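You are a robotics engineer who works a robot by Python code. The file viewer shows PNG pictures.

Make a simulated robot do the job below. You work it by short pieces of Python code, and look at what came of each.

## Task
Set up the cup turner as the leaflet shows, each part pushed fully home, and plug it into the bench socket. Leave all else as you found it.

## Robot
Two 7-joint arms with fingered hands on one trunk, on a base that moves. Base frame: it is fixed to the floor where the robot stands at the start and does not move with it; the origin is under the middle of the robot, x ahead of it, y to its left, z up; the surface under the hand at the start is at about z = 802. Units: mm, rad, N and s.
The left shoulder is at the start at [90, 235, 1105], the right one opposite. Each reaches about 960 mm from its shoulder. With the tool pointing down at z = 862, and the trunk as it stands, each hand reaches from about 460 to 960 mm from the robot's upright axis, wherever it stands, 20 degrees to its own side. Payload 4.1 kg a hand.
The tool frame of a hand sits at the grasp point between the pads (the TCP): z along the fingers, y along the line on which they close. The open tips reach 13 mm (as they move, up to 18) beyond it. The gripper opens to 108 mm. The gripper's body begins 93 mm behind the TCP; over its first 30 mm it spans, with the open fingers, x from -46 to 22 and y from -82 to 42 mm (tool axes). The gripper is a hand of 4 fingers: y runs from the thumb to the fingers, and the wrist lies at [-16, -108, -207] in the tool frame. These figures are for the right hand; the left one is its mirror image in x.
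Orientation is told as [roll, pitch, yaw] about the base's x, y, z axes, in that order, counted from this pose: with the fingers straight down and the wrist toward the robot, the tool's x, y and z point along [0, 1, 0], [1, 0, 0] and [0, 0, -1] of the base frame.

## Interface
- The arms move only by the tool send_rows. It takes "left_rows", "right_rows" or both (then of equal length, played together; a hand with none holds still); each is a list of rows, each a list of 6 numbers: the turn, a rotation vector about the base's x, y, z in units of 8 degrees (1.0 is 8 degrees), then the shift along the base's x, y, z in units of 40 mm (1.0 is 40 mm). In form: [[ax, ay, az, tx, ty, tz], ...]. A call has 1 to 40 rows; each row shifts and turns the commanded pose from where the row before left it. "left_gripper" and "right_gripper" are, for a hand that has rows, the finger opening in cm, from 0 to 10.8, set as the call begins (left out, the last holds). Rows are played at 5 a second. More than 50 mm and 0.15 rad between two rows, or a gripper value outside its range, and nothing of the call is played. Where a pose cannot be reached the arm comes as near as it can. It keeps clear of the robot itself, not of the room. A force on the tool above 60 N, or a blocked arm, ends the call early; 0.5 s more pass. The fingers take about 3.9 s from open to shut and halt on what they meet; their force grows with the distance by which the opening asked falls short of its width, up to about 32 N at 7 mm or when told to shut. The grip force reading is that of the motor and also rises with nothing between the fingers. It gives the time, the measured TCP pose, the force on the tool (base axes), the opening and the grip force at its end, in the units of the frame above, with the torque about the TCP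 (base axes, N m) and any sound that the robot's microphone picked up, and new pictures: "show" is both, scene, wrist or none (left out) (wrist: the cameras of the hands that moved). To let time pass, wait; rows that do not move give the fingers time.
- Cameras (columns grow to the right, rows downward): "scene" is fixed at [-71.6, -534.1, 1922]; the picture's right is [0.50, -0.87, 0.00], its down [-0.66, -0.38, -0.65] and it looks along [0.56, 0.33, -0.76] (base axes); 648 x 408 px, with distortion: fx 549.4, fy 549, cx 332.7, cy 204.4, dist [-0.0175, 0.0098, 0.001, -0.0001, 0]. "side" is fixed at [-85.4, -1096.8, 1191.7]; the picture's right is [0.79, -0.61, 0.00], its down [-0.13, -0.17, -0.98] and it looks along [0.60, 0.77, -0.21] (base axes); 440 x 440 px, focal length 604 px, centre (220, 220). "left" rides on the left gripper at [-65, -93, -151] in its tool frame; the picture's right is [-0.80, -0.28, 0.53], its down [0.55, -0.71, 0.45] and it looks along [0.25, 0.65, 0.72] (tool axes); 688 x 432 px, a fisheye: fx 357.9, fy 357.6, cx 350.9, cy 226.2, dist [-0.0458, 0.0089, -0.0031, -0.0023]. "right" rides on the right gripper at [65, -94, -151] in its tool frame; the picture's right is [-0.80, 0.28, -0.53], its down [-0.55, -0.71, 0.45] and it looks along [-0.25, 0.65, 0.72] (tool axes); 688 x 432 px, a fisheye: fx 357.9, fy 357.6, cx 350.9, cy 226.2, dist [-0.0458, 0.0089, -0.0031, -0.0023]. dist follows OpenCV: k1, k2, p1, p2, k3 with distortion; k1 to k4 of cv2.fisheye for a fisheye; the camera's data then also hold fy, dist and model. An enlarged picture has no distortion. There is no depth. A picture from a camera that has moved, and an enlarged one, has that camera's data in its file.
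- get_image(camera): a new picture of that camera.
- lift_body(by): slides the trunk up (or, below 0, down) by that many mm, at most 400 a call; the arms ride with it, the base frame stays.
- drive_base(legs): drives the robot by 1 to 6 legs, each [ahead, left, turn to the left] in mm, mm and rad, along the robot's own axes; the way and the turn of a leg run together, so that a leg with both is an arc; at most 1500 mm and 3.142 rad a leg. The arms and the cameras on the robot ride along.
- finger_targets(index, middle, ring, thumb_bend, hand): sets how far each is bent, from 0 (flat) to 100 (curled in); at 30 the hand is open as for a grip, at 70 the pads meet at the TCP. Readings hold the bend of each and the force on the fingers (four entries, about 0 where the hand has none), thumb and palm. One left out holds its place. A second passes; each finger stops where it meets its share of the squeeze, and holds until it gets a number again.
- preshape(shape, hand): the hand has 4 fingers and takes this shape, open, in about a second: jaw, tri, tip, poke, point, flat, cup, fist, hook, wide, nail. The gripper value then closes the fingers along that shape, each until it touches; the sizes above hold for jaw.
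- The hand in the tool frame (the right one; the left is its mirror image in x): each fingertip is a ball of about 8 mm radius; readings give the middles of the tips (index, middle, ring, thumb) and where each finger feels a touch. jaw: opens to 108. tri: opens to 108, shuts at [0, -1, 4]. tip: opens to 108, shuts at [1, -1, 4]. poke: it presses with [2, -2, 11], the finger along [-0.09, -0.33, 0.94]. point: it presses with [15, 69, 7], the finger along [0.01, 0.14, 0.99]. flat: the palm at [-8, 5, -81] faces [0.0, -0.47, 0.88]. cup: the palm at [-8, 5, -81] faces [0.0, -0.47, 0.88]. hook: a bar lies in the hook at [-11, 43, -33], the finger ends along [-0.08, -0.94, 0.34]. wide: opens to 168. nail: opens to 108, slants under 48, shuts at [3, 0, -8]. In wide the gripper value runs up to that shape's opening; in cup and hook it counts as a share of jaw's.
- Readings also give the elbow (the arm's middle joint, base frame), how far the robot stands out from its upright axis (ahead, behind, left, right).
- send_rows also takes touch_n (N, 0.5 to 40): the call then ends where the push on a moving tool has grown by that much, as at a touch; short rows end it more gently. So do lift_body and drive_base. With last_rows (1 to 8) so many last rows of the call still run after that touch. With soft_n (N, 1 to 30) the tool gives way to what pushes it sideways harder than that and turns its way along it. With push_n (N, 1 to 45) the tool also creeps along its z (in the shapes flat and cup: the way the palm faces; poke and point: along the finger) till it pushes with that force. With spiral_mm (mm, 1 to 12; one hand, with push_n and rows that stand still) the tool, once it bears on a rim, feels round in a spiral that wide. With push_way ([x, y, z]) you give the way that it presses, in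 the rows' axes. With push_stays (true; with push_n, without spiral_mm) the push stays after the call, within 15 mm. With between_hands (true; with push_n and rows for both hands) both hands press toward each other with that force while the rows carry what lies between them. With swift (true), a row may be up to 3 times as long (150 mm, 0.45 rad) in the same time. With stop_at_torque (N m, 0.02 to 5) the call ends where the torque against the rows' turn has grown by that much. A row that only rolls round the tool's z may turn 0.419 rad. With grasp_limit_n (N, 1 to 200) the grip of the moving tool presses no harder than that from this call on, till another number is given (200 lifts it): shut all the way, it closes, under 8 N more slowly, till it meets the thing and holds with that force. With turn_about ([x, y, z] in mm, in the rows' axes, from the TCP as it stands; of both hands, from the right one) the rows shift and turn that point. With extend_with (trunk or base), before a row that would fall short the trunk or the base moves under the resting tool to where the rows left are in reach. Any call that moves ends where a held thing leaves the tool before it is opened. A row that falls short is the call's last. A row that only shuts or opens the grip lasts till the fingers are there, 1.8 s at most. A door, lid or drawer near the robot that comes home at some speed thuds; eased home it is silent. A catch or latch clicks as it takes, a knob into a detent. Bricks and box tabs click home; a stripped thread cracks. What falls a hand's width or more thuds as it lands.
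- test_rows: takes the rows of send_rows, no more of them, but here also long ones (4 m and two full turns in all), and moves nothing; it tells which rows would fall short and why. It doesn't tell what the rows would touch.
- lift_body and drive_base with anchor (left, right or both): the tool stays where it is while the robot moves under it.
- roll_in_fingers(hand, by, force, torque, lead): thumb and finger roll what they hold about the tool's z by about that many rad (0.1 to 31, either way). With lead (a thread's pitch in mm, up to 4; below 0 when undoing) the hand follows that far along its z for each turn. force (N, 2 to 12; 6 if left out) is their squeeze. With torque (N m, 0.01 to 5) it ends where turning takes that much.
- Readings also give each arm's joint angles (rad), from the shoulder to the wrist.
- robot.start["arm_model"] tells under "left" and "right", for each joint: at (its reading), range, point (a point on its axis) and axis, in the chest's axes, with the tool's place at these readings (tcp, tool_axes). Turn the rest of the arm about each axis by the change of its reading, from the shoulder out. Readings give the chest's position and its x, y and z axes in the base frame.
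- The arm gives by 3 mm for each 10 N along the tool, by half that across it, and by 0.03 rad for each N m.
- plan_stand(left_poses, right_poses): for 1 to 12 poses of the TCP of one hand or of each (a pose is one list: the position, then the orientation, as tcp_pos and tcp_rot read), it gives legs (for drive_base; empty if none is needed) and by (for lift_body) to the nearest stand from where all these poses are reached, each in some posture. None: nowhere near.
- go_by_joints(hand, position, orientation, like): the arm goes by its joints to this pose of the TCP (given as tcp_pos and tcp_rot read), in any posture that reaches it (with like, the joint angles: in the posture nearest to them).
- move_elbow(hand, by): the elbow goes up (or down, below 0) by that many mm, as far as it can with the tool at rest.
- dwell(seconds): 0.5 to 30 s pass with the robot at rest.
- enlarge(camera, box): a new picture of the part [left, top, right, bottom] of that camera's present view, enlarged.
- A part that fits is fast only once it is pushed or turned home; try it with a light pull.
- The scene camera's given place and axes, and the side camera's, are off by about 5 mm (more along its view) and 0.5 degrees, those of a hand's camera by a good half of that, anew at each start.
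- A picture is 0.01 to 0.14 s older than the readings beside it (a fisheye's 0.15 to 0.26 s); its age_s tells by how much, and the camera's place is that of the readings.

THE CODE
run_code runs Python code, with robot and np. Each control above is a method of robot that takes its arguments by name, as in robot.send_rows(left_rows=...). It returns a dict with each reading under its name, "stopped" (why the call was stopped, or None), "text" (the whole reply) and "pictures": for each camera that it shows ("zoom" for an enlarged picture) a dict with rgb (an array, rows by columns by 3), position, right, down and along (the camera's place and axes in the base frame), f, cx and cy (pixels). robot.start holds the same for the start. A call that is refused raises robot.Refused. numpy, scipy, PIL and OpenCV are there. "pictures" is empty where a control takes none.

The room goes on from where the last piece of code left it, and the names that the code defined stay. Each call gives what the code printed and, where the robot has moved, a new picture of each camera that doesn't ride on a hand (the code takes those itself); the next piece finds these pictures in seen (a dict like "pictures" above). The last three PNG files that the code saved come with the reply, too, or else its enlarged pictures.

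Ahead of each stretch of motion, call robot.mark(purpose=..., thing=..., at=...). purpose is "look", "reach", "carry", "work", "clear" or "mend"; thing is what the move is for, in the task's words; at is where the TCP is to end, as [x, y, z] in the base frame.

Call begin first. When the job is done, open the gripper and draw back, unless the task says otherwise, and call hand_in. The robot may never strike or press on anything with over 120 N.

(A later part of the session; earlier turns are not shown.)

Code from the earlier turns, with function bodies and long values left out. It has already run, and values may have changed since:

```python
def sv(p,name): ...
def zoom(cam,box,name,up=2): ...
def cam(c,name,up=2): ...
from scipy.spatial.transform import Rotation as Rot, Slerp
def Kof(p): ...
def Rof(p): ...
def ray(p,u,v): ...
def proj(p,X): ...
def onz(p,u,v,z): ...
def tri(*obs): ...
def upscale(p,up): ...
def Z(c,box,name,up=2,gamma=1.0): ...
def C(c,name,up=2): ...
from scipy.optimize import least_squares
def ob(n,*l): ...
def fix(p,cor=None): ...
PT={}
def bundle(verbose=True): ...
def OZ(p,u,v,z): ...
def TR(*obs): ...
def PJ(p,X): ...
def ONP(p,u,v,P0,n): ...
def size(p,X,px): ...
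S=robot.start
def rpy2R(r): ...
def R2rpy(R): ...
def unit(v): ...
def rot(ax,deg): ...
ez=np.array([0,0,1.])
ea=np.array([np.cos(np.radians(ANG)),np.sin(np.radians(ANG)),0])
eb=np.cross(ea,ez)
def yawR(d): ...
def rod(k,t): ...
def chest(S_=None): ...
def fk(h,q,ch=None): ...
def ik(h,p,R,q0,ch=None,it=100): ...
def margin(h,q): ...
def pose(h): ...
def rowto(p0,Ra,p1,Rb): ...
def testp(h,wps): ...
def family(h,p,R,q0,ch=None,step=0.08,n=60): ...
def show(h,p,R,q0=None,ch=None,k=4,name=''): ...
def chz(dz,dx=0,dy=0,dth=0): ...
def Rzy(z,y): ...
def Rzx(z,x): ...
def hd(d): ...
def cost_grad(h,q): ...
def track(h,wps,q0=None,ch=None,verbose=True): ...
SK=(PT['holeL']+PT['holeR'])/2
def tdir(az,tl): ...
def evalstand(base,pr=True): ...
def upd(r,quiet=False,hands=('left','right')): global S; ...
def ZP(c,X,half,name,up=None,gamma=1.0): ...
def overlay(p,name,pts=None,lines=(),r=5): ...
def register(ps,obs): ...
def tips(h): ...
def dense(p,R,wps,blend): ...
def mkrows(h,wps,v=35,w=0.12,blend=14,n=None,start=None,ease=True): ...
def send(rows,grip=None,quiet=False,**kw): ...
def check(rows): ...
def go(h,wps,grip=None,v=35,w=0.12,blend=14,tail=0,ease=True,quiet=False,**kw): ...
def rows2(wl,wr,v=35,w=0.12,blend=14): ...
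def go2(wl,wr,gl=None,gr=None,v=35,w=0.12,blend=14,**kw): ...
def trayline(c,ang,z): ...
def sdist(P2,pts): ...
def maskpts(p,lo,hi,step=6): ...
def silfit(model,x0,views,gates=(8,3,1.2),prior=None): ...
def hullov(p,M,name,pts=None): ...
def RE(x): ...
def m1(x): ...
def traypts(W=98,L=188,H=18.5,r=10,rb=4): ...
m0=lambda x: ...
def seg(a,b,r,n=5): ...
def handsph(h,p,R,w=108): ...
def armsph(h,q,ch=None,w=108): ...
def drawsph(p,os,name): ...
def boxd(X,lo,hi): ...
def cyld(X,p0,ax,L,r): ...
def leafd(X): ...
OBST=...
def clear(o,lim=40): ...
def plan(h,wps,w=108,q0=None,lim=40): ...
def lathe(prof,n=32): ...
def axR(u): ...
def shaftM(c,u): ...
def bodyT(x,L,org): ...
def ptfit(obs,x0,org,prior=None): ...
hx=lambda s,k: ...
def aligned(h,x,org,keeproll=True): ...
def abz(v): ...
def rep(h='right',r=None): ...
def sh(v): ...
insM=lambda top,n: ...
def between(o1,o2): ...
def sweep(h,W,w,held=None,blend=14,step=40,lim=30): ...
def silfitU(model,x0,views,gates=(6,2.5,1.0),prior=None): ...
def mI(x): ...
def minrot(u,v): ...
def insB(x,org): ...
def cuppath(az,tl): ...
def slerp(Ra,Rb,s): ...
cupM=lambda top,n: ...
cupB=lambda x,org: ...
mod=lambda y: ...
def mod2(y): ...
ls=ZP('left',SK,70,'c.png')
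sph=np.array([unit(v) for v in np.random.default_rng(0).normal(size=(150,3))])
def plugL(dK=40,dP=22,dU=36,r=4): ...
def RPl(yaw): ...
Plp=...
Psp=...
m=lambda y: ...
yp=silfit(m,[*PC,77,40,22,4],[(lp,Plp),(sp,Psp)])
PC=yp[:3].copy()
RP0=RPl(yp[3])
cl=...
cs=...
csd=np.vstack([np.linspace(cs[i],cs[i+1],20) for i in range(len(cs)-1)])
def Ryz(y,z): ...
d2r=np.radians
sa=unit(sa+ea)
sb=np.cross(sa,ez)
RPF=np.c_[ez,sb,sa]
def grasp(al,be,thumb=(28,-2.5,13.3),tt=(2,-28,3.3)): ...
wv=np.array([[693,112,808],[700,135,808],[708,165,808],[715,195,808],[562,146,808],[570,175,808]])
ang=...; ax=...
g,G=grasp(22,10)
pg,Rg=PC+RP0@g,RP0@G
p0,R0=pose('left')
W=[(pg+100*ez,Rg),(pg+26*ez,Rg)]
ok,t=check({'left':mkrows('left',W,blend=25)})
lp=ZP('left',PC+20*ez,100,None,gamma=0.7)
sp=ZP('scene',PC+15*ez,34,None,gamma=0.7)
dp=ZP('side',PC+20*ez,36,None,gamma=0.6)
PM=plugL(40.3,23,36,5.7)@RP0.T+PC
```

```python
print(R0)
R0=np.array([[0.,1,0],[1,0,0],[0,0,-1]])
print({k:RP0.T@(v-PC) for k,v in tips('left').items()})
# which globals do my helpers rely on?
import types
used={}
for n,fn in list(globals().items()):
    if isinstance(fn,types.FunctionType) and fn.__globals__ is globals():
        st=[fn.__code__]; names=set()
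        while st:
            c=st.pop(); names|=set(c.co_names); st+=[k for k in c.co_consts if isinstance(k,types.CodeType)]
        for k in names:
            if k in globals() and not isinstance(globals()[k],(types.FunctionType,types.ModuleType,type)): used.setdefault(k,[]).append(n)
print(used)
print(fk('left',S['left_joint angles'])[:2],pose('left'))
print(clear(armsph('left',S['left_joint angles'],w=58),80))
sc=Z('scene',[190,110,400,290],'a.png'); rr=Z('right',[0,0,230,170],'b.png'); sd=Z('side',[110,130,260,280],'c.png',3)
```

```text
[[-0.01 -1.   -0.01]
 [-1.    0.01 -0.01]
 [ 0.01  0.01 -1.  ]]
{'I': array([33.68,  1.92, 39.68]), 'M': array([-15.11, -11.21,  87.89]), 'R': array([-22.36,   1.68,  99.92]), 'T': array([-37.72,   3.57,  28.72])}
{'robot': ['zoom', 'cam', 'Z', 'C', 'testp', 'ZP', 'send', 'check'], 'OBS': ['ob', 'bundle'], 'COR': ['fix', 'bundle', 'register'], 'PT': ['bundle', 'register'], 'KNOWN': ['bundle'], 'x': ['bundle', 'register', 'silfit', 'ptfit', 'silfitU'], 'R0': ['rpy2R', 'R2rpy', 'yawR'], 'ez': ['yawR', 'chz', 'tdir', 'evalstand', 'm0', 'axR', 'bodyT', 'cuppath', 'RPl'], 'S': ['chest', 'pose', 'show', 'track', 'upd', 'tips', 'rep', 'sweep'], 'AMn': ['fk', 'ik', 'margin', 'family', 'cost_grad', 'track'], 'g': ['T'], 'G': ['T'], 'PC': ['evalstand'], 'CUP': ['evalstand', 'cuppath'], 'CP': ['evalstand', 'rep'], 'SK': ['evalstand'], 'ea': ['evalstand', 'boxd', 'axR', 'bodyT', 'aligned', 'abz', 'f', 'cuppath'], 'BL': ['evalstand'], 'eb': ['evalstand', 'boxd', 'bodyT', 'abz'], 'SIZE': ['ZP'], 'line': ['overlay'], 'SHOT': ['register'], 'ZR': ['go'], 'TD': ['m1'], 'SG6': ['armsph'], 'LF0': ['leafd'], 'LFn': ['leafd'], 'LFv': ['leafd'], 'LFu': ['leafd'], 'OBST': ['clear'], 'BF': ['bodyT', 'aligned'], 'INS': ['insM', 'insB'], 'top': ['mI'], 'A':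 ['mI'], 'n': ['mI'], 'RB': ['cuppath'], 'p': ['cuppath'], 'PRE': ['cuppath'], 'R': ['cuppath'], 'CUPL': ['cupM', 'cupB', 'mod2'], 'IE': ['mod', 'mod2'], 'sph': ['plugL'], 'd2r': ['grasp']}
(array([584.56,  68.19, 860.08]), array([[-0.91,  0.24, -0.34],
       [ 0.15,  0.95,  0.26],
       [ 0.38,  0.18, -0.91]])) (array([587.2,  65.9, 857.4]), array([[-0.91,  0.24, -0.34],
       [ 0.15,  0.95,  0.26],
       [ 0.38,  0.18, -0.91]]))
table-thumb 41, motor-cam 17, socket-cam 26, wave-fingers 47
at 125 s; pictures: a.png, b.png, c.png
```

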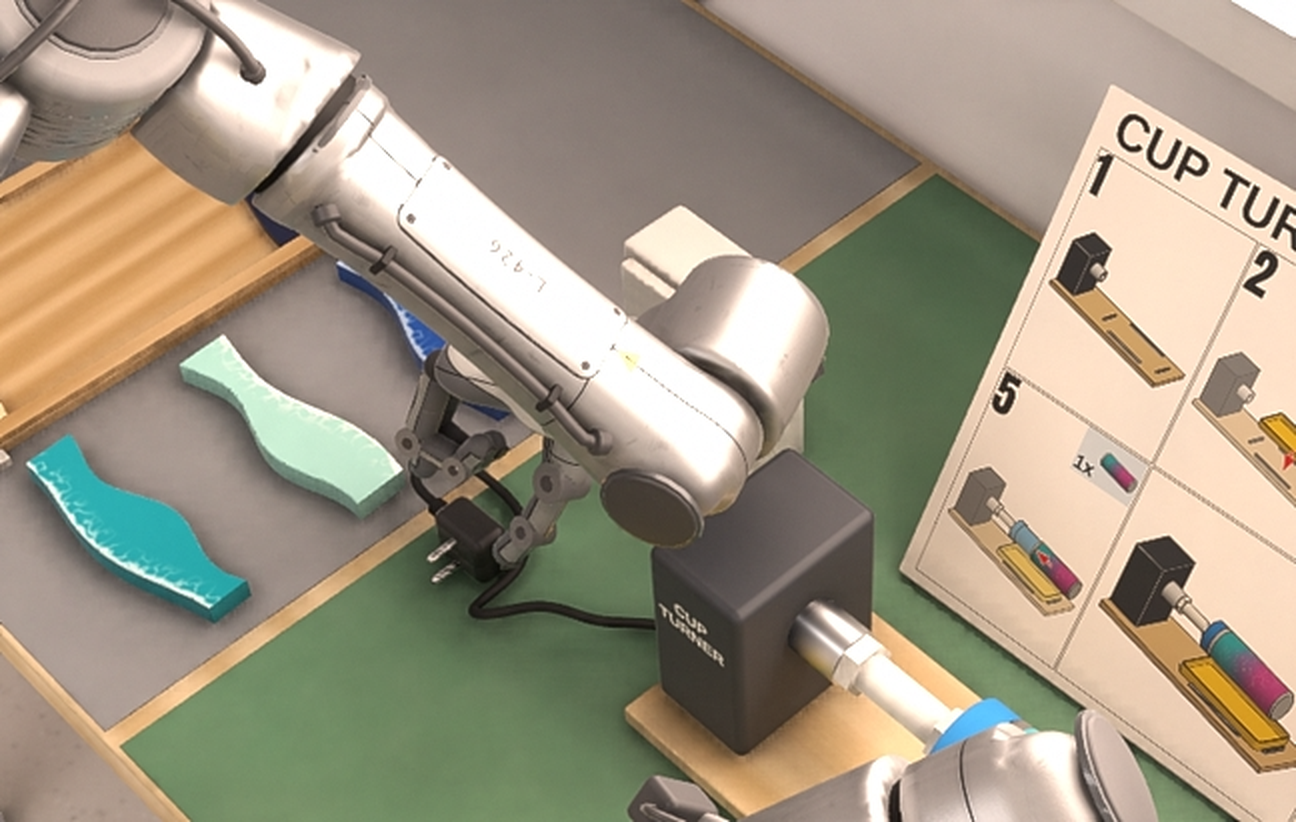

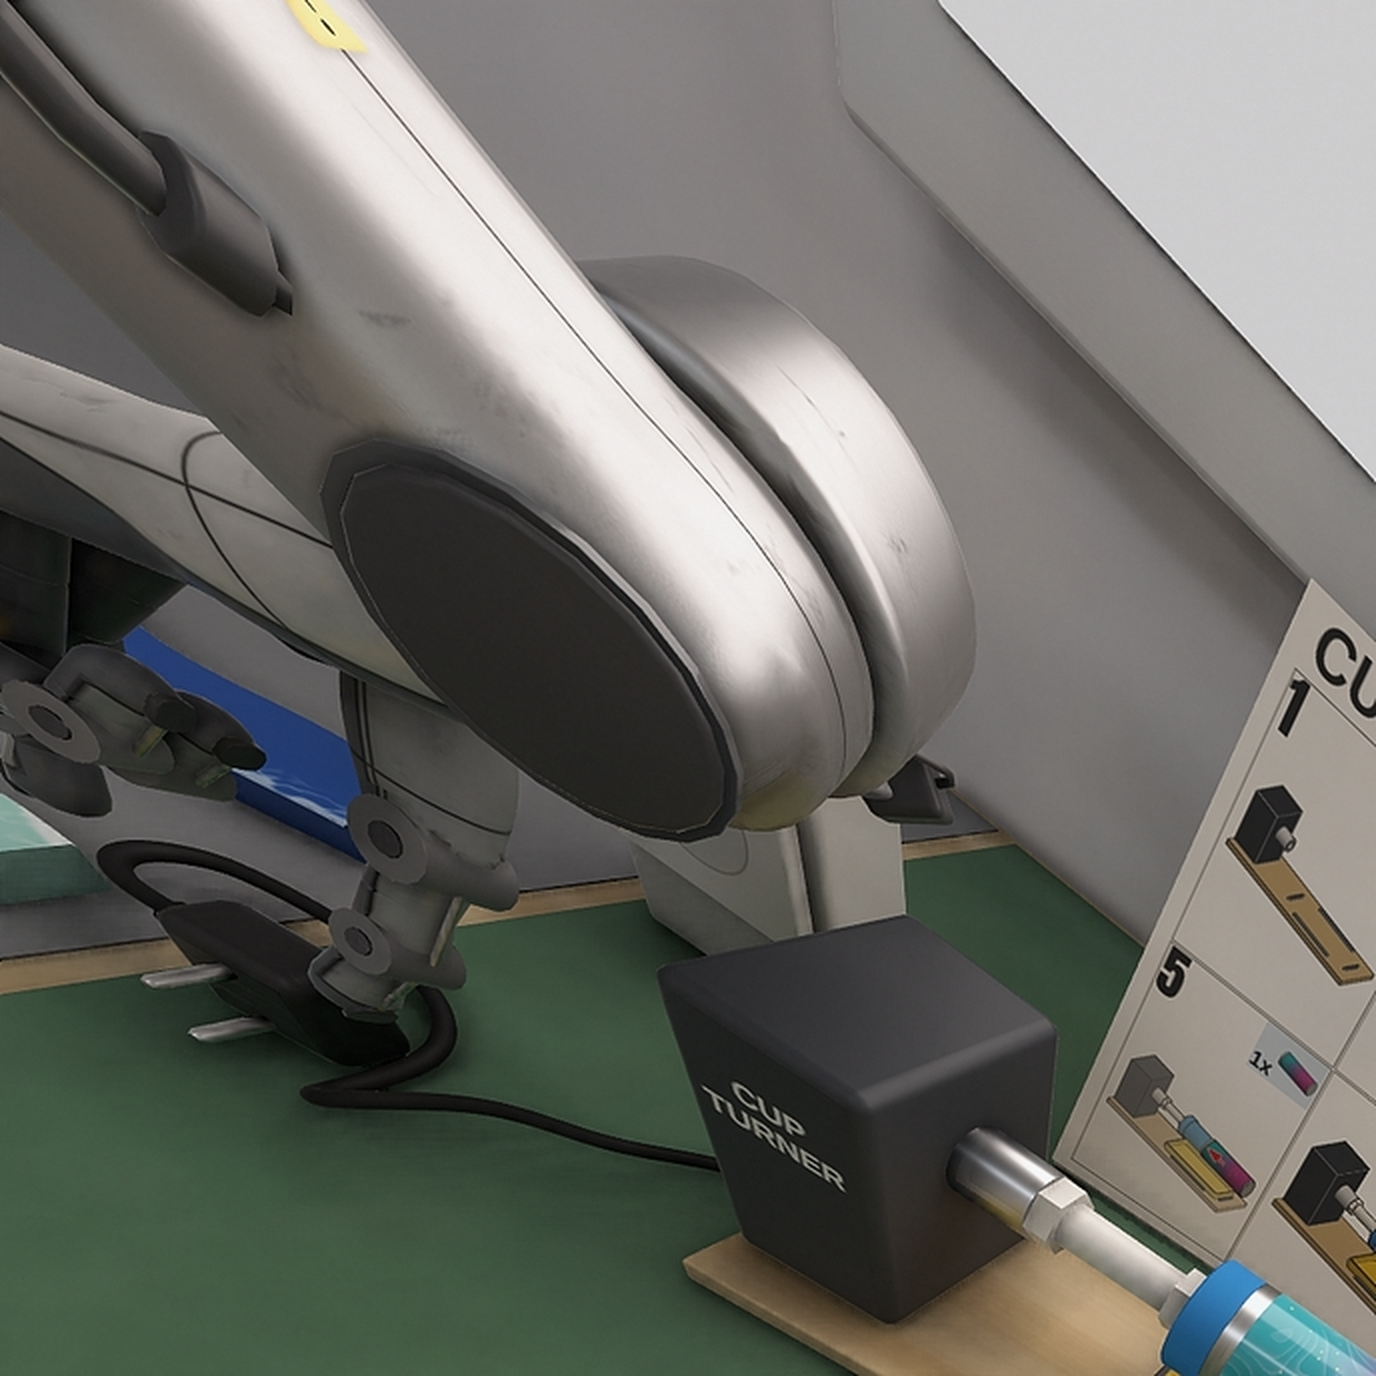

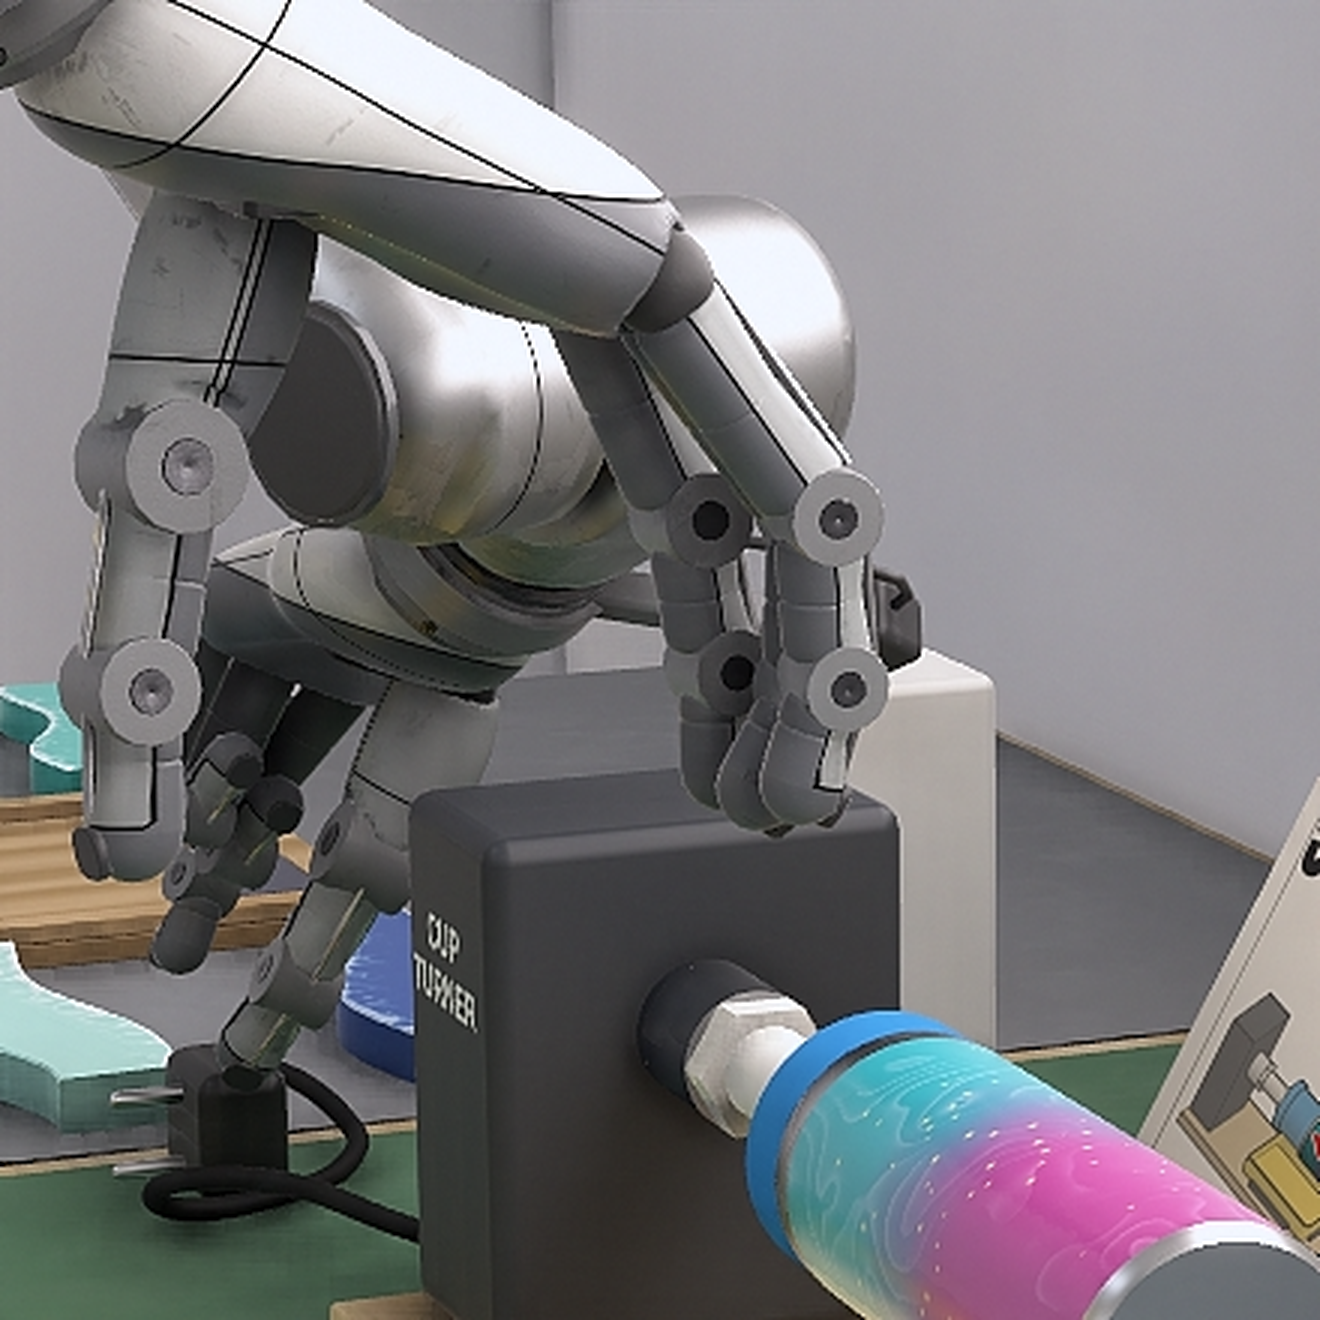

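```python
R0.setflags(write=False)
_hs=handsph
def handsph(h,p,R,w=108):
    o=_hs(h,p,R,w)
    if S[h+'_shape']=='tip':
        s=1 if h=='right' else -1; T=lambda x,y,z: p+R@np.array([s*x,y,z]); y=w/2+8
        o['fingers']=seg(T(15,35,-82),T(7,55-(62-y)*.35,-42),11,3)+seg(T(7,55-(62-y)*.35,-42),T(0,y,4),8.5,4)
        o['curl']=sum([seg(T(x*1.2,35,-82),T(x,30,z),10,3)+seg(T(x,30,z),T(x,8,z-4),9.5,3)+seg(T(x,8,z-4),T(x,-5,z-18),9,2) for x,z in((-10,-32),(-28,-39))],[])
    return o
RPD=np.c_[-ez,sb,-sa]; print(np.linalg.det(RPD))
def graspD(al,be,idx=(28,-1.5,13.3),tt=(0.7,28,4.5)):
    G=Ryz([np.cos(d2r(be)),0,np.sin(d2r(be))],[0,np.sin(d2r(al)),-np.cos(d2r(al))])
    g=np.array(idx,float)-G@np.array(tt); g[0]=0
    return g,G
def evalD(al,be):
    g,G=graspD(al,be); print('== al',al,'be',be,'g',g,'thumb',g+G@np.array([2,-28,3.5]))
    T=lambda c,RP:(c+RP@g,RP@G)
    rv=Rot.from_matrix(RPD@RP0.T).as_rotvec(); ang=np.degrees(np.linalg.norm(rv)); ax=unit(rv)
    if ax[2]>0: ax=-ax; ang=360-ang
    pf=SK-50*sb
    W=[T(PC,RP0),T(PC+70*ez-10*eb,RP0),T(PC+90*ez,rot(ax,ang/4)@RP0),T(PC+100*ez+20*eb,rot(ax,ang/2)@RP0),T((PC+pf)/2+50*ez,rot(ax,3*ang/4)@RP0),T(pf,RPD),T(SK-11.5*sb,RPD)]
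    plan('left',W,w=42,lim=35)
for al,be in((22,10),(22,18),(15,18),(28,18),(22,24)): evalD(al,be)
print(robot.start['arm_model']['left']['range'])
```

```text
1.0
== al 22 be 10 g [ 0.   -3.86 12.28] thumb [-27.14  -0.68   4.97]
left err 0.000 margin 0.21
   [591.  67. 832.] [ 1.52  0.73 -2.03  1.47  1.74 -1.73  2.61] elb [ 476.  142. 1223.] | table-thumb 14, motor-cam 14, socket-cam 18, wave-fingers 34
   [581.  70. 902.] [ 1.66  0.82 -2.05  1.61  1.82 -1.78  2.63] elb [ 471.  158. 1281.] | 
   [595.  62. 918.] [ 1.71  0.64 -2.22  1.47  1.74 -1.79  1.8 ] elb [ 463.   92. 1277.] | motor-cam -1
   [613.  52. 923.] [ 1.7   0.57 -2.26  1.49  1.55 -1.71  1.08] elb [ 459.   70. 1267.] | motor-cam -16, socket-curl 19, coup-cam 29
   [624.  33. 904.] [ 1.66  0.59 -2.22  1.6   1.35 -1.58  0.43] elb [ 463.   79. 1255.] | motor-palm -6, socket-curl 28
   [654.  12. 889.] [ 1.62  0.67 -2.14  1.65  1.26 -1.41 -0.34] elb [ 470.  111. 1251.] | motor-palm -15, socket-curl 34
   [691.   2. 889.] [ 1.59  0.63 -2.12  1.49  1.28 -1.38 -0.46] elb [ 469.   99. 1237.] | motor-palm -15, socket-thumb 0
== al 22 be 18 g [ 0.   -3.9   8.33] thumb [-25.88  -0.69  -2.65]
left err 0.000 margin 0.16
   [591.  67. 828.] [ 1.5   0.64 -2.07  1.38  1.75 -1.82  2.64] elb [ 472.  112. 1205.] | table-thumb 7, motor-flange -14, socket-cam 31, wave-fingers 35
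   [581.  70. 898.] [ 1.66  0.72 -2.11  1.54  1.84 -1.84  2.66] elb [ 470.  123. 1270.] | motor-cam 25
   [593.  63. 915.] [ 1.73  0.59 -2.29  1.53  1.7  -1.79  1.89] elb [ 459.   73. 1278.] | motor-cam -20, coup-cam 18
   [610.  55. 921.] [ 1.73  0.6  -2.29  1.64  1.43 -1.68  1.21] elb [ 460.   78. 1279.] | motor-cam -9, socket-curl 30
   [623.  37. 903.] [ 1.68  0.67 -2.22  1.75  1.21 -1.51  0.53] elb [ 467.  108. 1271.] | motor-palm 1, socket-curl 34
   [655.  16. 889.] [ 1.63  0.77 -2.11  1.73  1.23 -1.3  -0.33] elb [ 472.  144. 1265.] | motor-palm -0, socket-curl 35
   [692.   6. 889.] [ 1.61  0.72 -2.08  1.57  1.27 -1.28 -0.44] elb [ 473.  130. 1252.] | motor-palm -0, socket-thumb 0
== al 15 be 18 g [ 0.   -3.39  8.59] thumb [-25.76  -0.52  -2.75]
left err 0.000 margin 0.21
   [591.  67. 828.] [ 1.54  0.68 -2.11  1.52  1.69 -1.75  2.78] elb [ 473.  120. 1223.] | table-thumb 6, motor-flange -10, wave-fingers 35
   [581.  70. 898.] [ 1.69  0.75 -2.13  1.66  1.77 -1.78  2.79] elb [ 469.  134. 1284.] | motor-cam 34
   [593.  64. 915.] [ 1.75  0.66 -2.25  1.64  1.63 -1.74  2.  ] elb [ 462.   99. 1294.] | motor-cam 1
   [611.  55. 922.] [ 1.73  0.67 -2.24  1.67  1.43 -1.64  1.26] elb [ 463.  102. 1290.] | motor-cam 0, socket-fingers 30
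   [624.  37. 904.] [ 1.68  0.7  -2.17  1.7   1.3  -1.49  0.52] elb [ 468.  117. 1273.] | motor-palm 5, socket-curl 28
   [655.  16. 889.] [ 1.62  0.73 -2.07  1.62  1.36 -1.35 -0.35] elb [ 472.  131. 1257.] | motor-palm -1, socket-curl 28
   [693.   6. 889.] [ 1.59  0.68 -2.05  1.44  1.39 -1.34 -0.47] elb [ 472.  114. 1242.] | motor-palm 2, socket-curl -2
== al 28 be 18 g [ 0.   -4.31  8.06] thumb [-25.99  -0.85  -2.57]
left err 0.000 margin 0.13
   [591.  67. 828.] [ 1.49  0.59 -2.09  1.25  1.81 -1.87  2.51] elb [ 469.   96. 1192.] | table-thumb 7, motor-flange -17, socket-cam 26, coup-wrist 23, wave-fingers 35
   [582.  70. 898.] [ 1.65  0.67 -2.14  1.42  1.91 -1.88  2.54] elb [ 469.  107. 1260.] | motor-cam 23, socket-cam 35
   [593.  63. 915.] [ 1.7   0.52 -2.33  1.43  1.75 -1.83  1.79] elb [ 455.   51. 1262.] | motor-cam -39, coup-cam 3
   [610.  55. 921.] [ 1.71  0.54 -2.33  1.61  1.43 -1.72  1.16] elb [ 456.   59. 1268.] | motor-cam -2, socket-curl 30
   [623.  37. 903.] [ 1.68  0.65 -2.26  1.78  1.14 -1.54  0.53] elb [ 466.  101. 1268.] | motor-flange -4
   [655.  17. 889.] [ 1.64  0.8  -2.14  1.81  1.11 -1.27 -0.31] elb [ 472.  156. 1269.] | motor-palm 2
   [692.   7. 889.] [ 1.62  0.76 -2.12  1.66  1.15 -1.24 -0.42] elb [ 473.  144. 1258.] | motor-palm 2, socket-thumb 0
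== al 22 be 24 g [ 0.   -3.96  5.41] thumb [-24.61  -0.72  -8.16]
left err 0.000 margin 0.13
   [591.  67. 825.] [ 1.5   0.56 -2.13  1.3   1.77 -1.88  2.64] elb [ 466.   85. 1191.] | table-thumb 1, motor-flange -36, coup-wrist 11
   [581.  70. 895.] [ 1.66  0.63 -2.19  1.47  1.87 -1.88  2.67] elb [ 466.   94. 1261.] | motor-cam 8
   [592.  64. 912.] [ 1.73  0.54 -2.34  1.56  1.67 -1.8   1.95] elb [ 454.   57. 1275.] | motor-cam -36, coup-cam -1
   [609.  57. 920.] [ 1.74  0.61 -2.32  1.73  1.33 -1.67  1.3 ] elb [ 459.   81. 1285.] | motor-cam 10
   [622.  39. 903.] [ 1.69  0.73 -2.23  1.84  1.1  -1.47  0.6 ] elb [ 469.  129. 1280.] | motor-palm 8
   [656.  19. 889.] [ 1.64  0.84 -2.1   1.78  1.21 -1.21 -0.32] elb [ 472.  169. 1274.] | motor-palm 7, socket-curl 35
   [693.   9. 889.] [ 1.62  0.79 -2.07  1.62  1.25 -1.19 -0.43] elb [ 473.  154. 1262.] | motor-palm 7, socket-curl -1
[[-1.15192, 2.96706], [-0.40143, 2.56563], [-2.56563, 2.56563], [0.03491, 2.51327], [-2.86234, 2.86234], [-2.00713, 2.00713], [-3.00197, 3.00197]]
at 125 s; pictures: none, as the robot has not moved
```

```python
g,G=grasp(22,10,tt=(2,-28,3.6)); pg,Rg=PC+RP0@g,RP0@G
pa,Ra=pose('left')
Rm=rot(Ra[:,2],90)@Ra; Rm=minrot(Rm[:,2],unit(Rm[:,2]-ez))@Rm if False else Rm
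print(R2rpy(Ra),R2rpy(Rm),R2rpy(Rg))
W=[(pa+45*ez,Ra),(pa+85*ez,Rm),(pg+70*ez,Rg),(pg+24*ez,Rg)]
sweep('left',W,58,blend=22,step=60,lim=45); rows=mkrows('left',W,v=28,w=0.12,blend=22); ok,t=check({'left':rows}); print(len(rows),t)
```

```text
[ 0.4  -0.18  1.33] [ 0.2   0.39 -0.17] [-0.39  0.17 -1.82]
err 0.000 margin 0.21
[587.  66. 901.] m 0.21 elb [ 472.  160. 1273.]  | other 
[587.  66. 909.] m 0.30 elb [ 468.  172. 1294.]  | other 
[587.  66. 914.] m 0.38 elb [ 465.  191. 1308.]  | other 
[587.  66. 919.] m 0.46 elb [ 460.  214. 1317.]  | other 
[587.  66. 924.] m 0.51 elb [ 455.  239. 1323.]  | other 
[587.  66. 929.] m 0.52 elb [ 448.  265. 1325.]  | other 
[587.  66. 934.] m 0.49 elb [ 441.  290. 1325.]  | other 
[587.  66. 939.] m 0.48 elb [ 433.  312. 1324.]  | other 
[587.  66. 940.] m 0.48 elb [ 426.  330. 1320.]  | other 
[588.  66. 935.] m 0.50 elb [ 422.  342. 1314.]  | other 
[588.  66. 930.] m 0.55 elb [ 420.  349. 1308.]  | other 
[588.  67. 925.] m 0.61 elb [ 421.  351. 1301.]  | other 
[588.  67. 920.] m 0.69 elb [ 424.  350. 1289.]  | other 
[589.  67. 915.] m 0.79 elb [ 430.  345. 1275.]  | other 
[589.  67. 910.] m 0.67 elb [ 437.  336. 1257.]  | other 
[589.  68. 904.] m 0.58 elb [ 445.  323. 1239.]  | other 
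[589.  68. 870.] m 0.57 elb [ 452.  309. 1213.]  | other 
[589.  68. 856.] m 0.57 elb [ 453.  306. 1204.] table-fingers 36, socket-flange 44 | other 
31 every row is in reach
left fingertips at the last pose, as now bent (base frame): [[580.0, 35.0, 845.0], [617.0, 57.0, 899.0], [636.0, 56.0, 901.0], [601.0, 102.0, 858.0]]
at 125 s; pictures: scene, side
```

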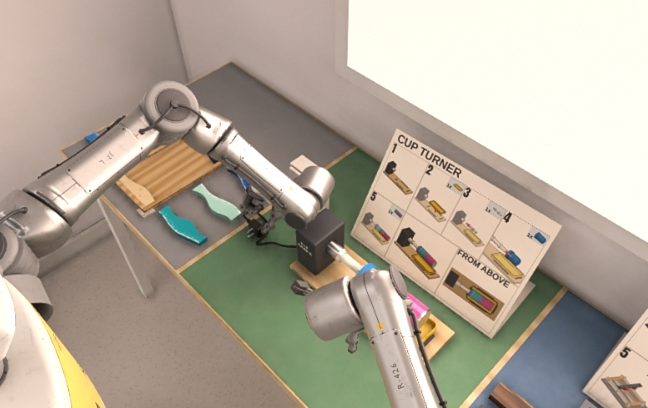

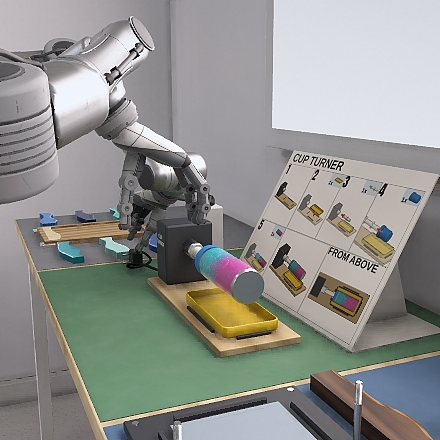

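```python
def carryW(g,G,c0,RPa,back=55):
    T=lambda c,RP:(c+RP@g,RP@G)
    rv=Rot.from_matrix(RPF@RPa.T).as_rotvec(); ang=np.degrees(np.linalg.norm(rv)); ax=unit(rv)
    if ax[2]<0: ax=-ax; ang=360-ang
    pf=SK-back*sb
    return [T(c0+55*ez,RPa),T(c0+100*ez-15*eb,rot(ax,ang/3)@RPa),T((c0+pf)/2+65*ez-20*eb,rot(ax,2*ang/3)@RPa),T(pf,RPF)]
Wfull=W+[(pg,Rg)]+carryW(g,G,PC,RP0)+[(SK-11.5*sb+RPF@g,RPF@G)]
sweep('left',Wfull,42,blend=5,step=70,lim=40)
```

```text
err 0.000 margin 0.13
[587.  66. 905.] m 0.21 elb [ 472.  163. 1277.]  | other 
[587.  66. 910.] m 0.32 elb [ 468.  180. 1298.]  | other 
[587.  66. 916.] m 0.42 elb [ 463.  204. 1311.]  | other 
[587.  66. 922.] m 0.51 elb [ 457.  232. 1320.]  | other 
[587.  66. 928.] m 0.53 elb [ 450.  262. 1324.]  | other 
[587.  66. 934.] m 0.49 elb [ 441.  290. 1325.]  | other 
[587.  66. 940.] m 0.48 elb [ 431.  316. 1324.]  | other 
[587.  66. 939.] m 0.49 elb [ 424.  334. 1319.]  | other 
[588.  66. 933.] m 0.52 elb [ 420.  346. 1312.]  | other 
[588.  67. 927.] m 0.59 elb [ 420.  351. 1304.]  | other 
[588.  67. 921.] m 0.68 elb [ 423.  350. 1293.]  | other 
[589.  67. 915.] m 0.79 elb [ 430.  344. 1276.]  | other 
[589.  67. 909.] m 0.65 elb [ 439.  334. 1255.]  | other 
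[589.  68. 903.] m 0.55 elb [ 448.  317. 1234.]  | other 
[589.  68. 841.] m 0.58 elb [ 454.  302. 1196.] table-fingers 21, socket-flange 34, wave-thumb 39 | other 
[589.  68. 888.] m 0.55 elb [ 451.  312. 1221.]  | other 
[587.  69. 897.] m 0.45 elb [ 454.  302. 1212.] socket-palm 40 | other 
[586.  71. 907.] m 0.37 elb [ 456.  297. 1203.] socket-palm 32 | other 
[584.  72. 916.] m 0.29 elb [ 456.  297. 1192.] socket-palm 28 | other 
[583.  74. 925.] m 0.23 elb [ 453.  304. 1183.] socket-palm 30 | other 
[586.  72. 927.] m 0.19 elb [ 449.  310. 1168.] socket-palm 32 | other 
[593.  69. 925.] m 0.16 elb [ 444.  318. 1152.] socket-palm 28 | other 
[600.  66. 924.] m 0.14 elb [ 435.  333. 1139.] socket-fingers 25 | other 
[606.  63. 922.] m 0.13 elb [ 423.  354. 1129.] socket-fingers 30 | other 
[613.  59. 920.] m 0.13 elb [ 409.  375. 1121.] socket-fingers 39, wave-curl 38 | other 
[624.  54. 913.] m 0.15 elb [ 396.  391. 1113.] table-curl 39, wave-curl 34 | other 
[634.  49. 905.] m 0.17 elb [ 384.  406. 1109.] table-curl 33, wave-curl 29 | other 
[644.  44. 898.] m 0.21 elb [ 375.  418. 1111.] table-curl 30, wave-fingers 23 | other 
[655.  39. 891.] m 0.27 elb [ 372.  425. 1120.] table-fingers 27, wave-fingers 17 | other 
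[699.  26. 889.] m 0.34 elb [ 392.  395. 1108.] table-fingers 26, socket-fingers 3, wave-fingers 14 | other 
at 125 s; pictures: none, as the robot has not moved
```

```python
robot.mark(purpose='mend',thing='plug',at=[float(v) for v in W[-1][0]])
r=go('left',W,v=28,w=0.12,blend=22)
print({k:RP0.T@(v-PC) for k,v in tips('left').items()})
lp=ZP('left',PC+20*ez,100,None,gamma=0.7); sp=ZP('scene',PC+15*ez,34,None,gamma=0.7); dp=ZP('side',PC+20*ez,36,None,gamma=0.6)
for p_,n_ in((lp,'a.png'),(sp,'b.png'),(dp,'c.png')): hullov(p_,[PM]+[tips('left')[k]+8*sph for k in 'IT'],n_,{k:tips('left')[k] for k in 'IT'})
```

```text
clock: 131.6
left_tcp_pos: [589.3, 69.2, 855.8]
left_tcp_rot: [-0.395, 0.177, -1.813]
left_wrist_force: [-0.2, -0.2, 0.4]
left_wrist_torque: [-0.01, 0.01, 0.02]
left_grip_width: 58.5
left_grip_force: 0.2
left_finger forces: [0.0, 0.0, 0.1, 0.0, 0.0, 0.1]
left_fingertips: [[0.5, 35.8, 5.1], [10.4, -3.3, -51.9], [27.4, -8.2, -59.0], [3.0, -36.4, 3.6]]
left_joint angles: [1.271, 1.145, -1.518, 1.401, 2.297, -1.211, -0.935]
left_elbow: [447.0, 307.4, 1208.9]
left joints allow a turn about the tool's z of: [1.047, -4.189]
robot x, y, heading: [-93.3, -0.4, -0.452]
chest position: [-86.1, -2.6, 1192.3]
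{'I': array([-33.01,  -0.39,  24.8 ]), 'M': array([ -3.03, -31.38,  79.72]), 'R': array([  1.84, -49.79,  80.6 ]), 'T': array([38.  , -3.09, 37.93])}
at 132 s; pictures: scene, side, a.png, b.png, c.png
```

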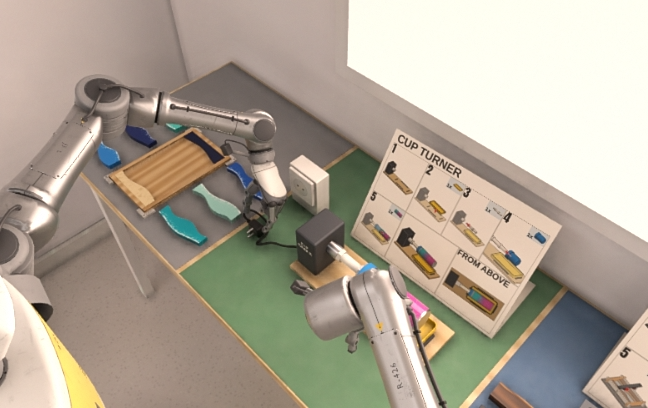

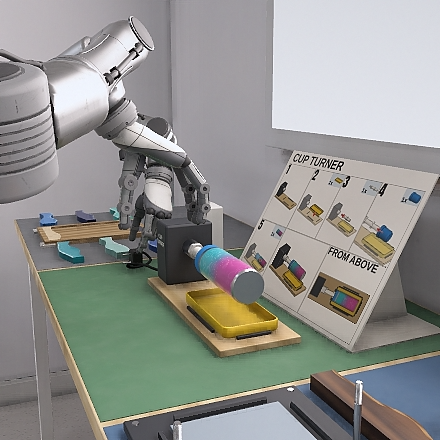

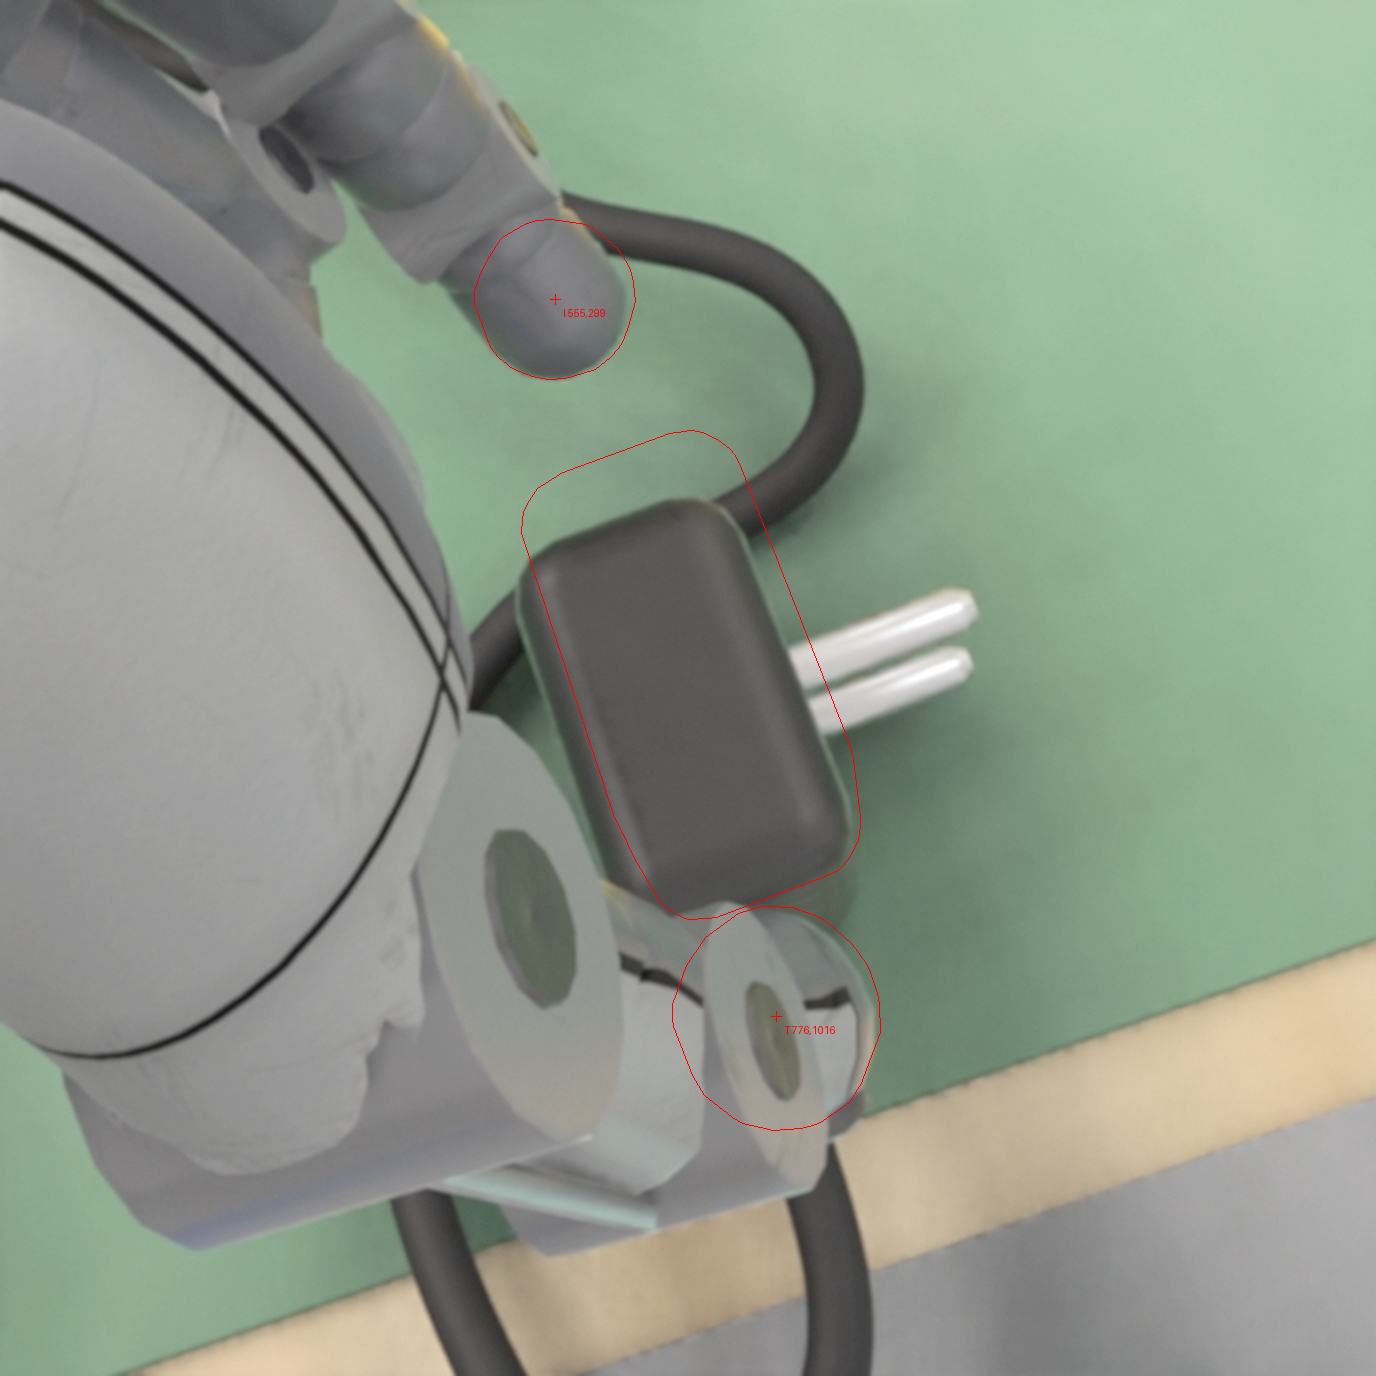

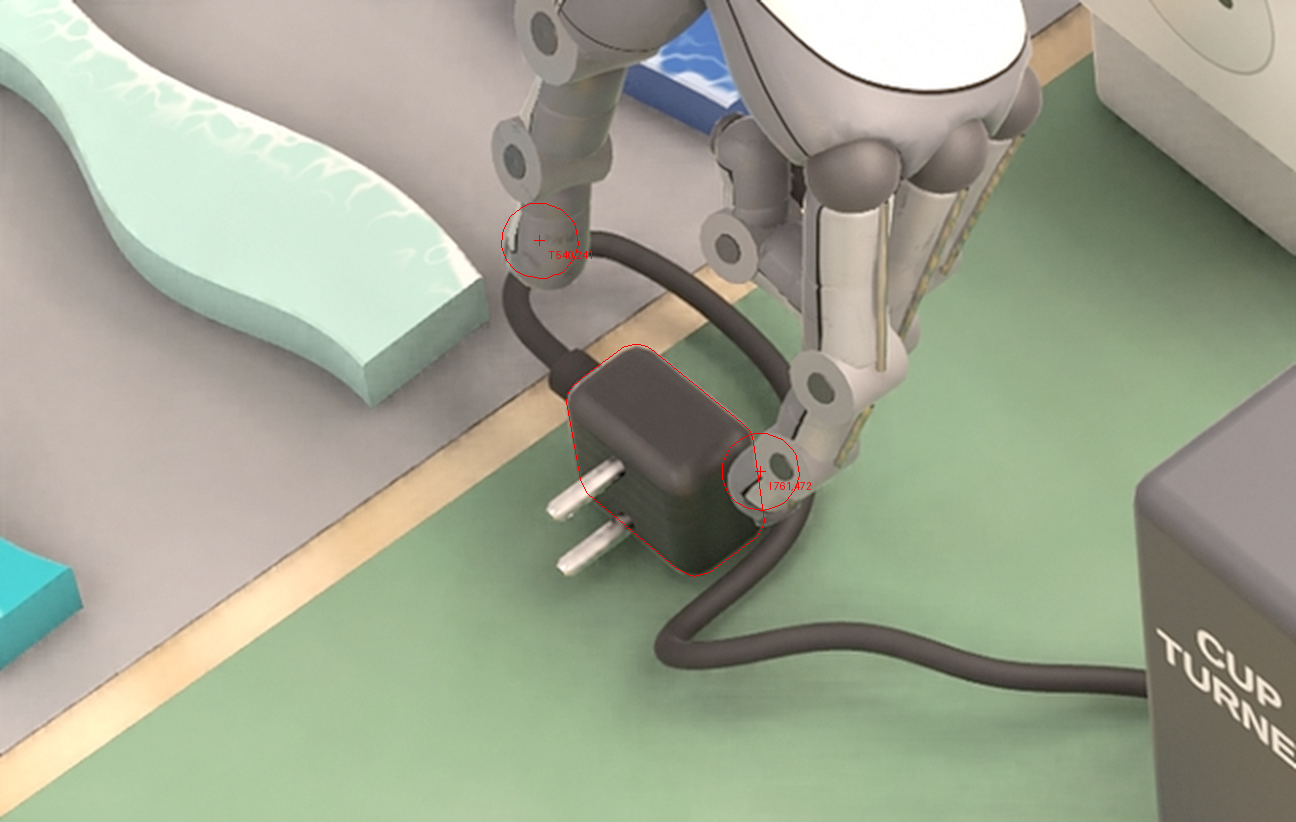

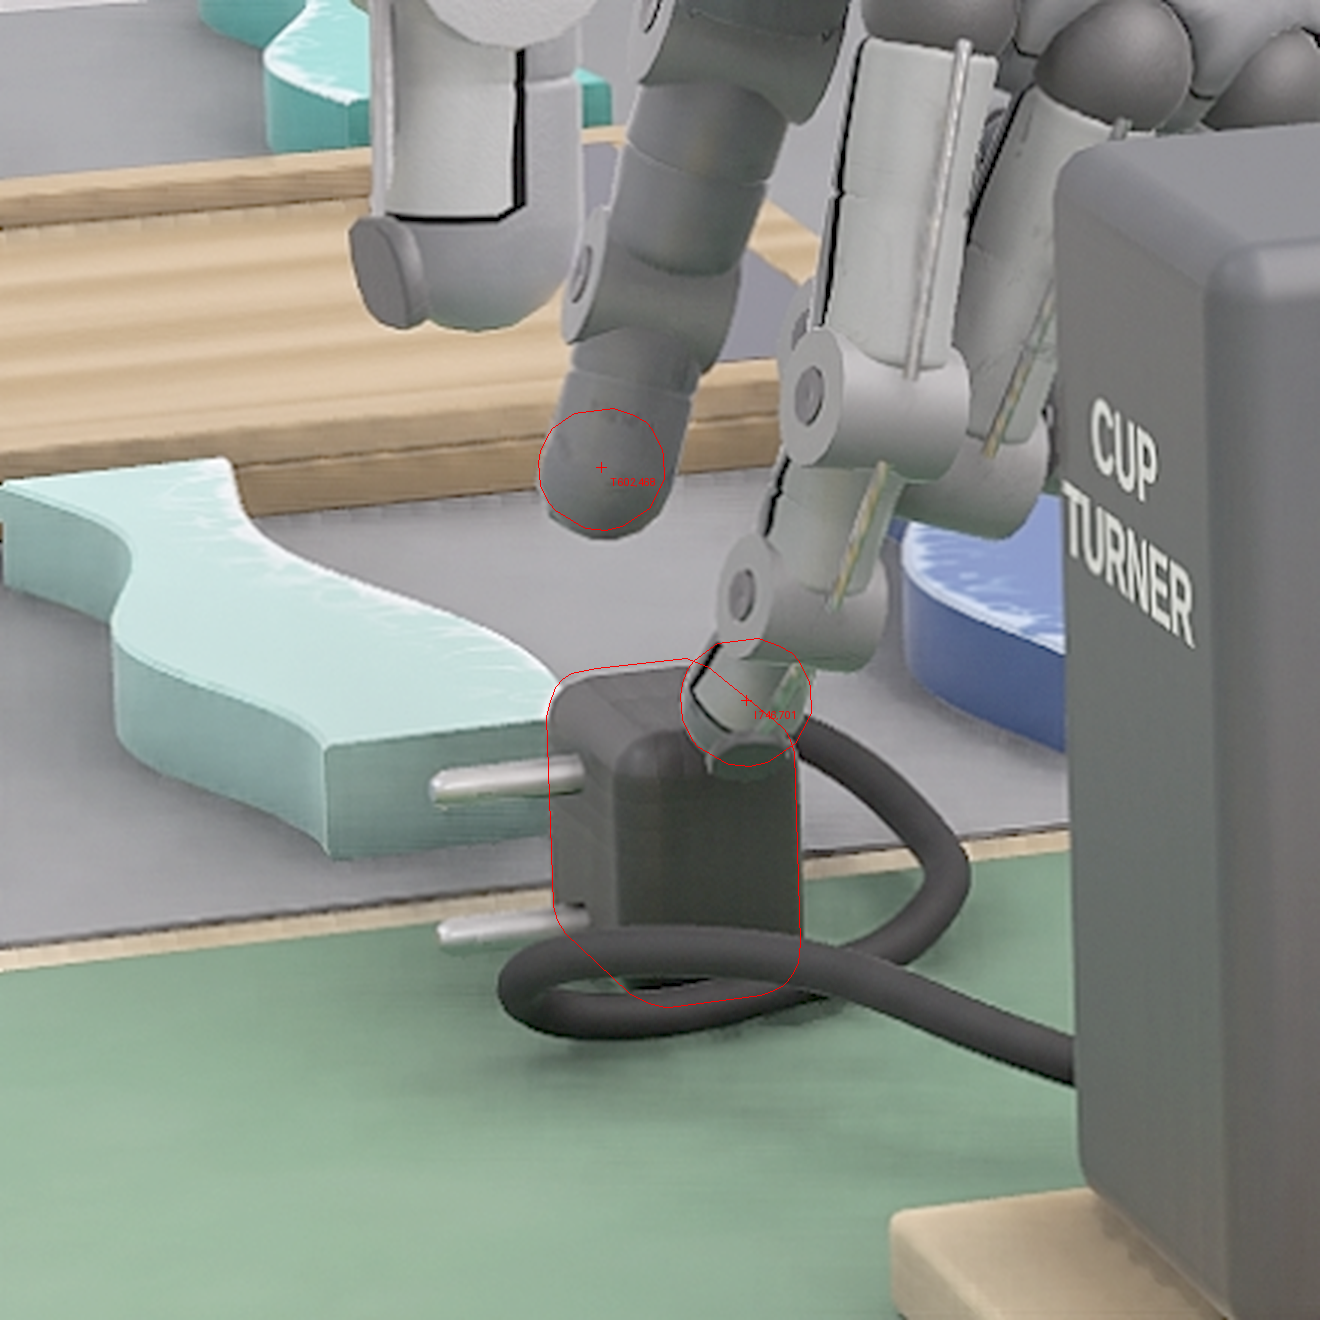

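```python
tI,tT=tips('left')['I'],tips('left')['T']
pinU=PC+RP0@np.array([0,29.6,9.5]); pinD=PC+RP0@np.array([0,29.6,-9.5])
print(pinU-PT['pinU'],pinD-PT['pinD'])
Pl=[(690,498),(720,508),(750,545),(785,630),(848,785),(857,880),(620,513),(560,537),(525,567),(515,605),(545,710),(590,840)]
def resid(d):
    e=[]
    for p_,X,u,v in((sp,tT,552,252),(dp,tT,607,473),(sp,tI,766,482),(dp,tI,746,700)):
        o,dd=ray(fix(p_),u,v); e+=list(np.cross(X+d-o,dd))
    for X,u,v in((pinU,970,607),(pinD,966,663)):
        o,dd=ray(fix(lp),u+6,v); e+=list(np.cross(X-d-o,dd))
    q=fix(lp); e+=list(sdist(proj(q,PM-d),np.array(Pl,float)+[6,0])/10.5*0.5)
    return e
s_=least_squares(resid,np.zeros(3)); dH=s_.x; print(dH,RP0.T@dH,s_.fun.round(1))
print({k:RP0.T@(v+dH-PC) for k,v in tips('left').items()})
for p_,X,u,v in((dp,pinU,436,790),(dp,pinD,441,934),(sp,pinU,554,511),(sp,pinD,564,567)): print(PJ(p_,X)[0]-[u,v])
print('relief end',RP0.T@(TR((sp,570,371),(lp,818,1085))[0]-PC))
```

```text
[ 0.31 -0.22 -0.06] [ 0.25 -0.28  0.26]
[-2.77 -4.79  1.56] [-5.32  1.52  1.56] [-0.1 -0.4 -0.3 -0.9  0.3 -0.7  1.1 -0.1  0.6  0.  -0.   0.   0.  -0.  -0.   0.1 -0.1 -0.  -0.4 -0.3  0.1  0.2  0.3 -0.1 -0.2 -0.3 -0.1  0.4  0.6  0.4]
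{'I': array([-38.33,   1.13,  26.36]), 'M': array([ -8.35, -29.86,  81.28]), 'R': array([ -3.48, -48.27,  82.15]), 'T': array([32.68, -1.57, 39.48])}
[ 2.17 -5.69]
[ 2.9  -1.64]
[-0.43  1.14]
[0.06 0.73]
relief end [38.1  -3.12 -6.03]
at 132 s; pictures: none, as the robot has not moved
```

```python
pa,Ra=pose('left'); pt=pa+RP0@np.array([2.8,-1.5,-24.7])
robot.mark(purpose='reach',thing='plug',at=[float(v) for v in pt])
r=go('left',[(pt,Ra)],v=6,blend=1,touch_n=4)
print(RP0.T@(pose('left')[0]-pt))
print({k:RP0.T@(v+dH-PC) for k,v in tips('left').items()})
lp=ZP('left',PC+10*ez,100,None,gamma=0.7); sp=ZP('scene',PC+15*ez,34,None,gamma=0.7); dp=ZP('side',PC+20*ez,36,None,gamma=0.6)
hullov(lp,[PM-dH]+[tips('left')[k]+8*sph for k in 'IT'],'a.png')
for p_,n_ in((sp,'b.png'),(dp,'c.png')): hullov(p_,[PM]+[tips('left')[k]+dH+8*sph for k in 'IT'],n_)
```

```text
clock: 133.2
left_tcp_pos: [591.3, 70.4, 831.0]
left_tcp_rot: [-0.394, 0.178, -1.813]
left_wrist_force: [0.8, -0.1, -0.2]
left_wrist_torque: [-0.02, -0.03, 0.02]
left_grip_width: 58.5
left_grip_force: 0.1
left_finger forces: [0.0, 0.0, 0.0, 0.0, 0.1, 0.1]
left_fingertips: [[0.5, 35.8, 5.1], [10.4, -3.3, -51.9], [27.4, -8.2, -59.0], [3.0, -36.4, 3.6]]
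left_joint angles: [1.246, 1.112, -1.539, 1.354, 2.302, -1.19, -0.977]
left_elbow: [453.9, 298.9, 1197.0]
left joints allow a turn about the tool's z of: [1.047, -4.189]
robot x, y, heading: [-93.3, -0.4, -0.452]
chest position: [-86.1, -2.7, 1192.6]
[-1.15 -0.15 -0.1 ]
{'I': array([-36.67,  -0.52,   1.52]), 'M': array([ -6.75, -31.47,  56.5 ]), 'R': array([ -1.89, -49.88,  57.4 ]), 'T': array([34.32, -3.22, 14.72])}
at 133 s; pictures: scene, side, a.png, b.png, c.png
```

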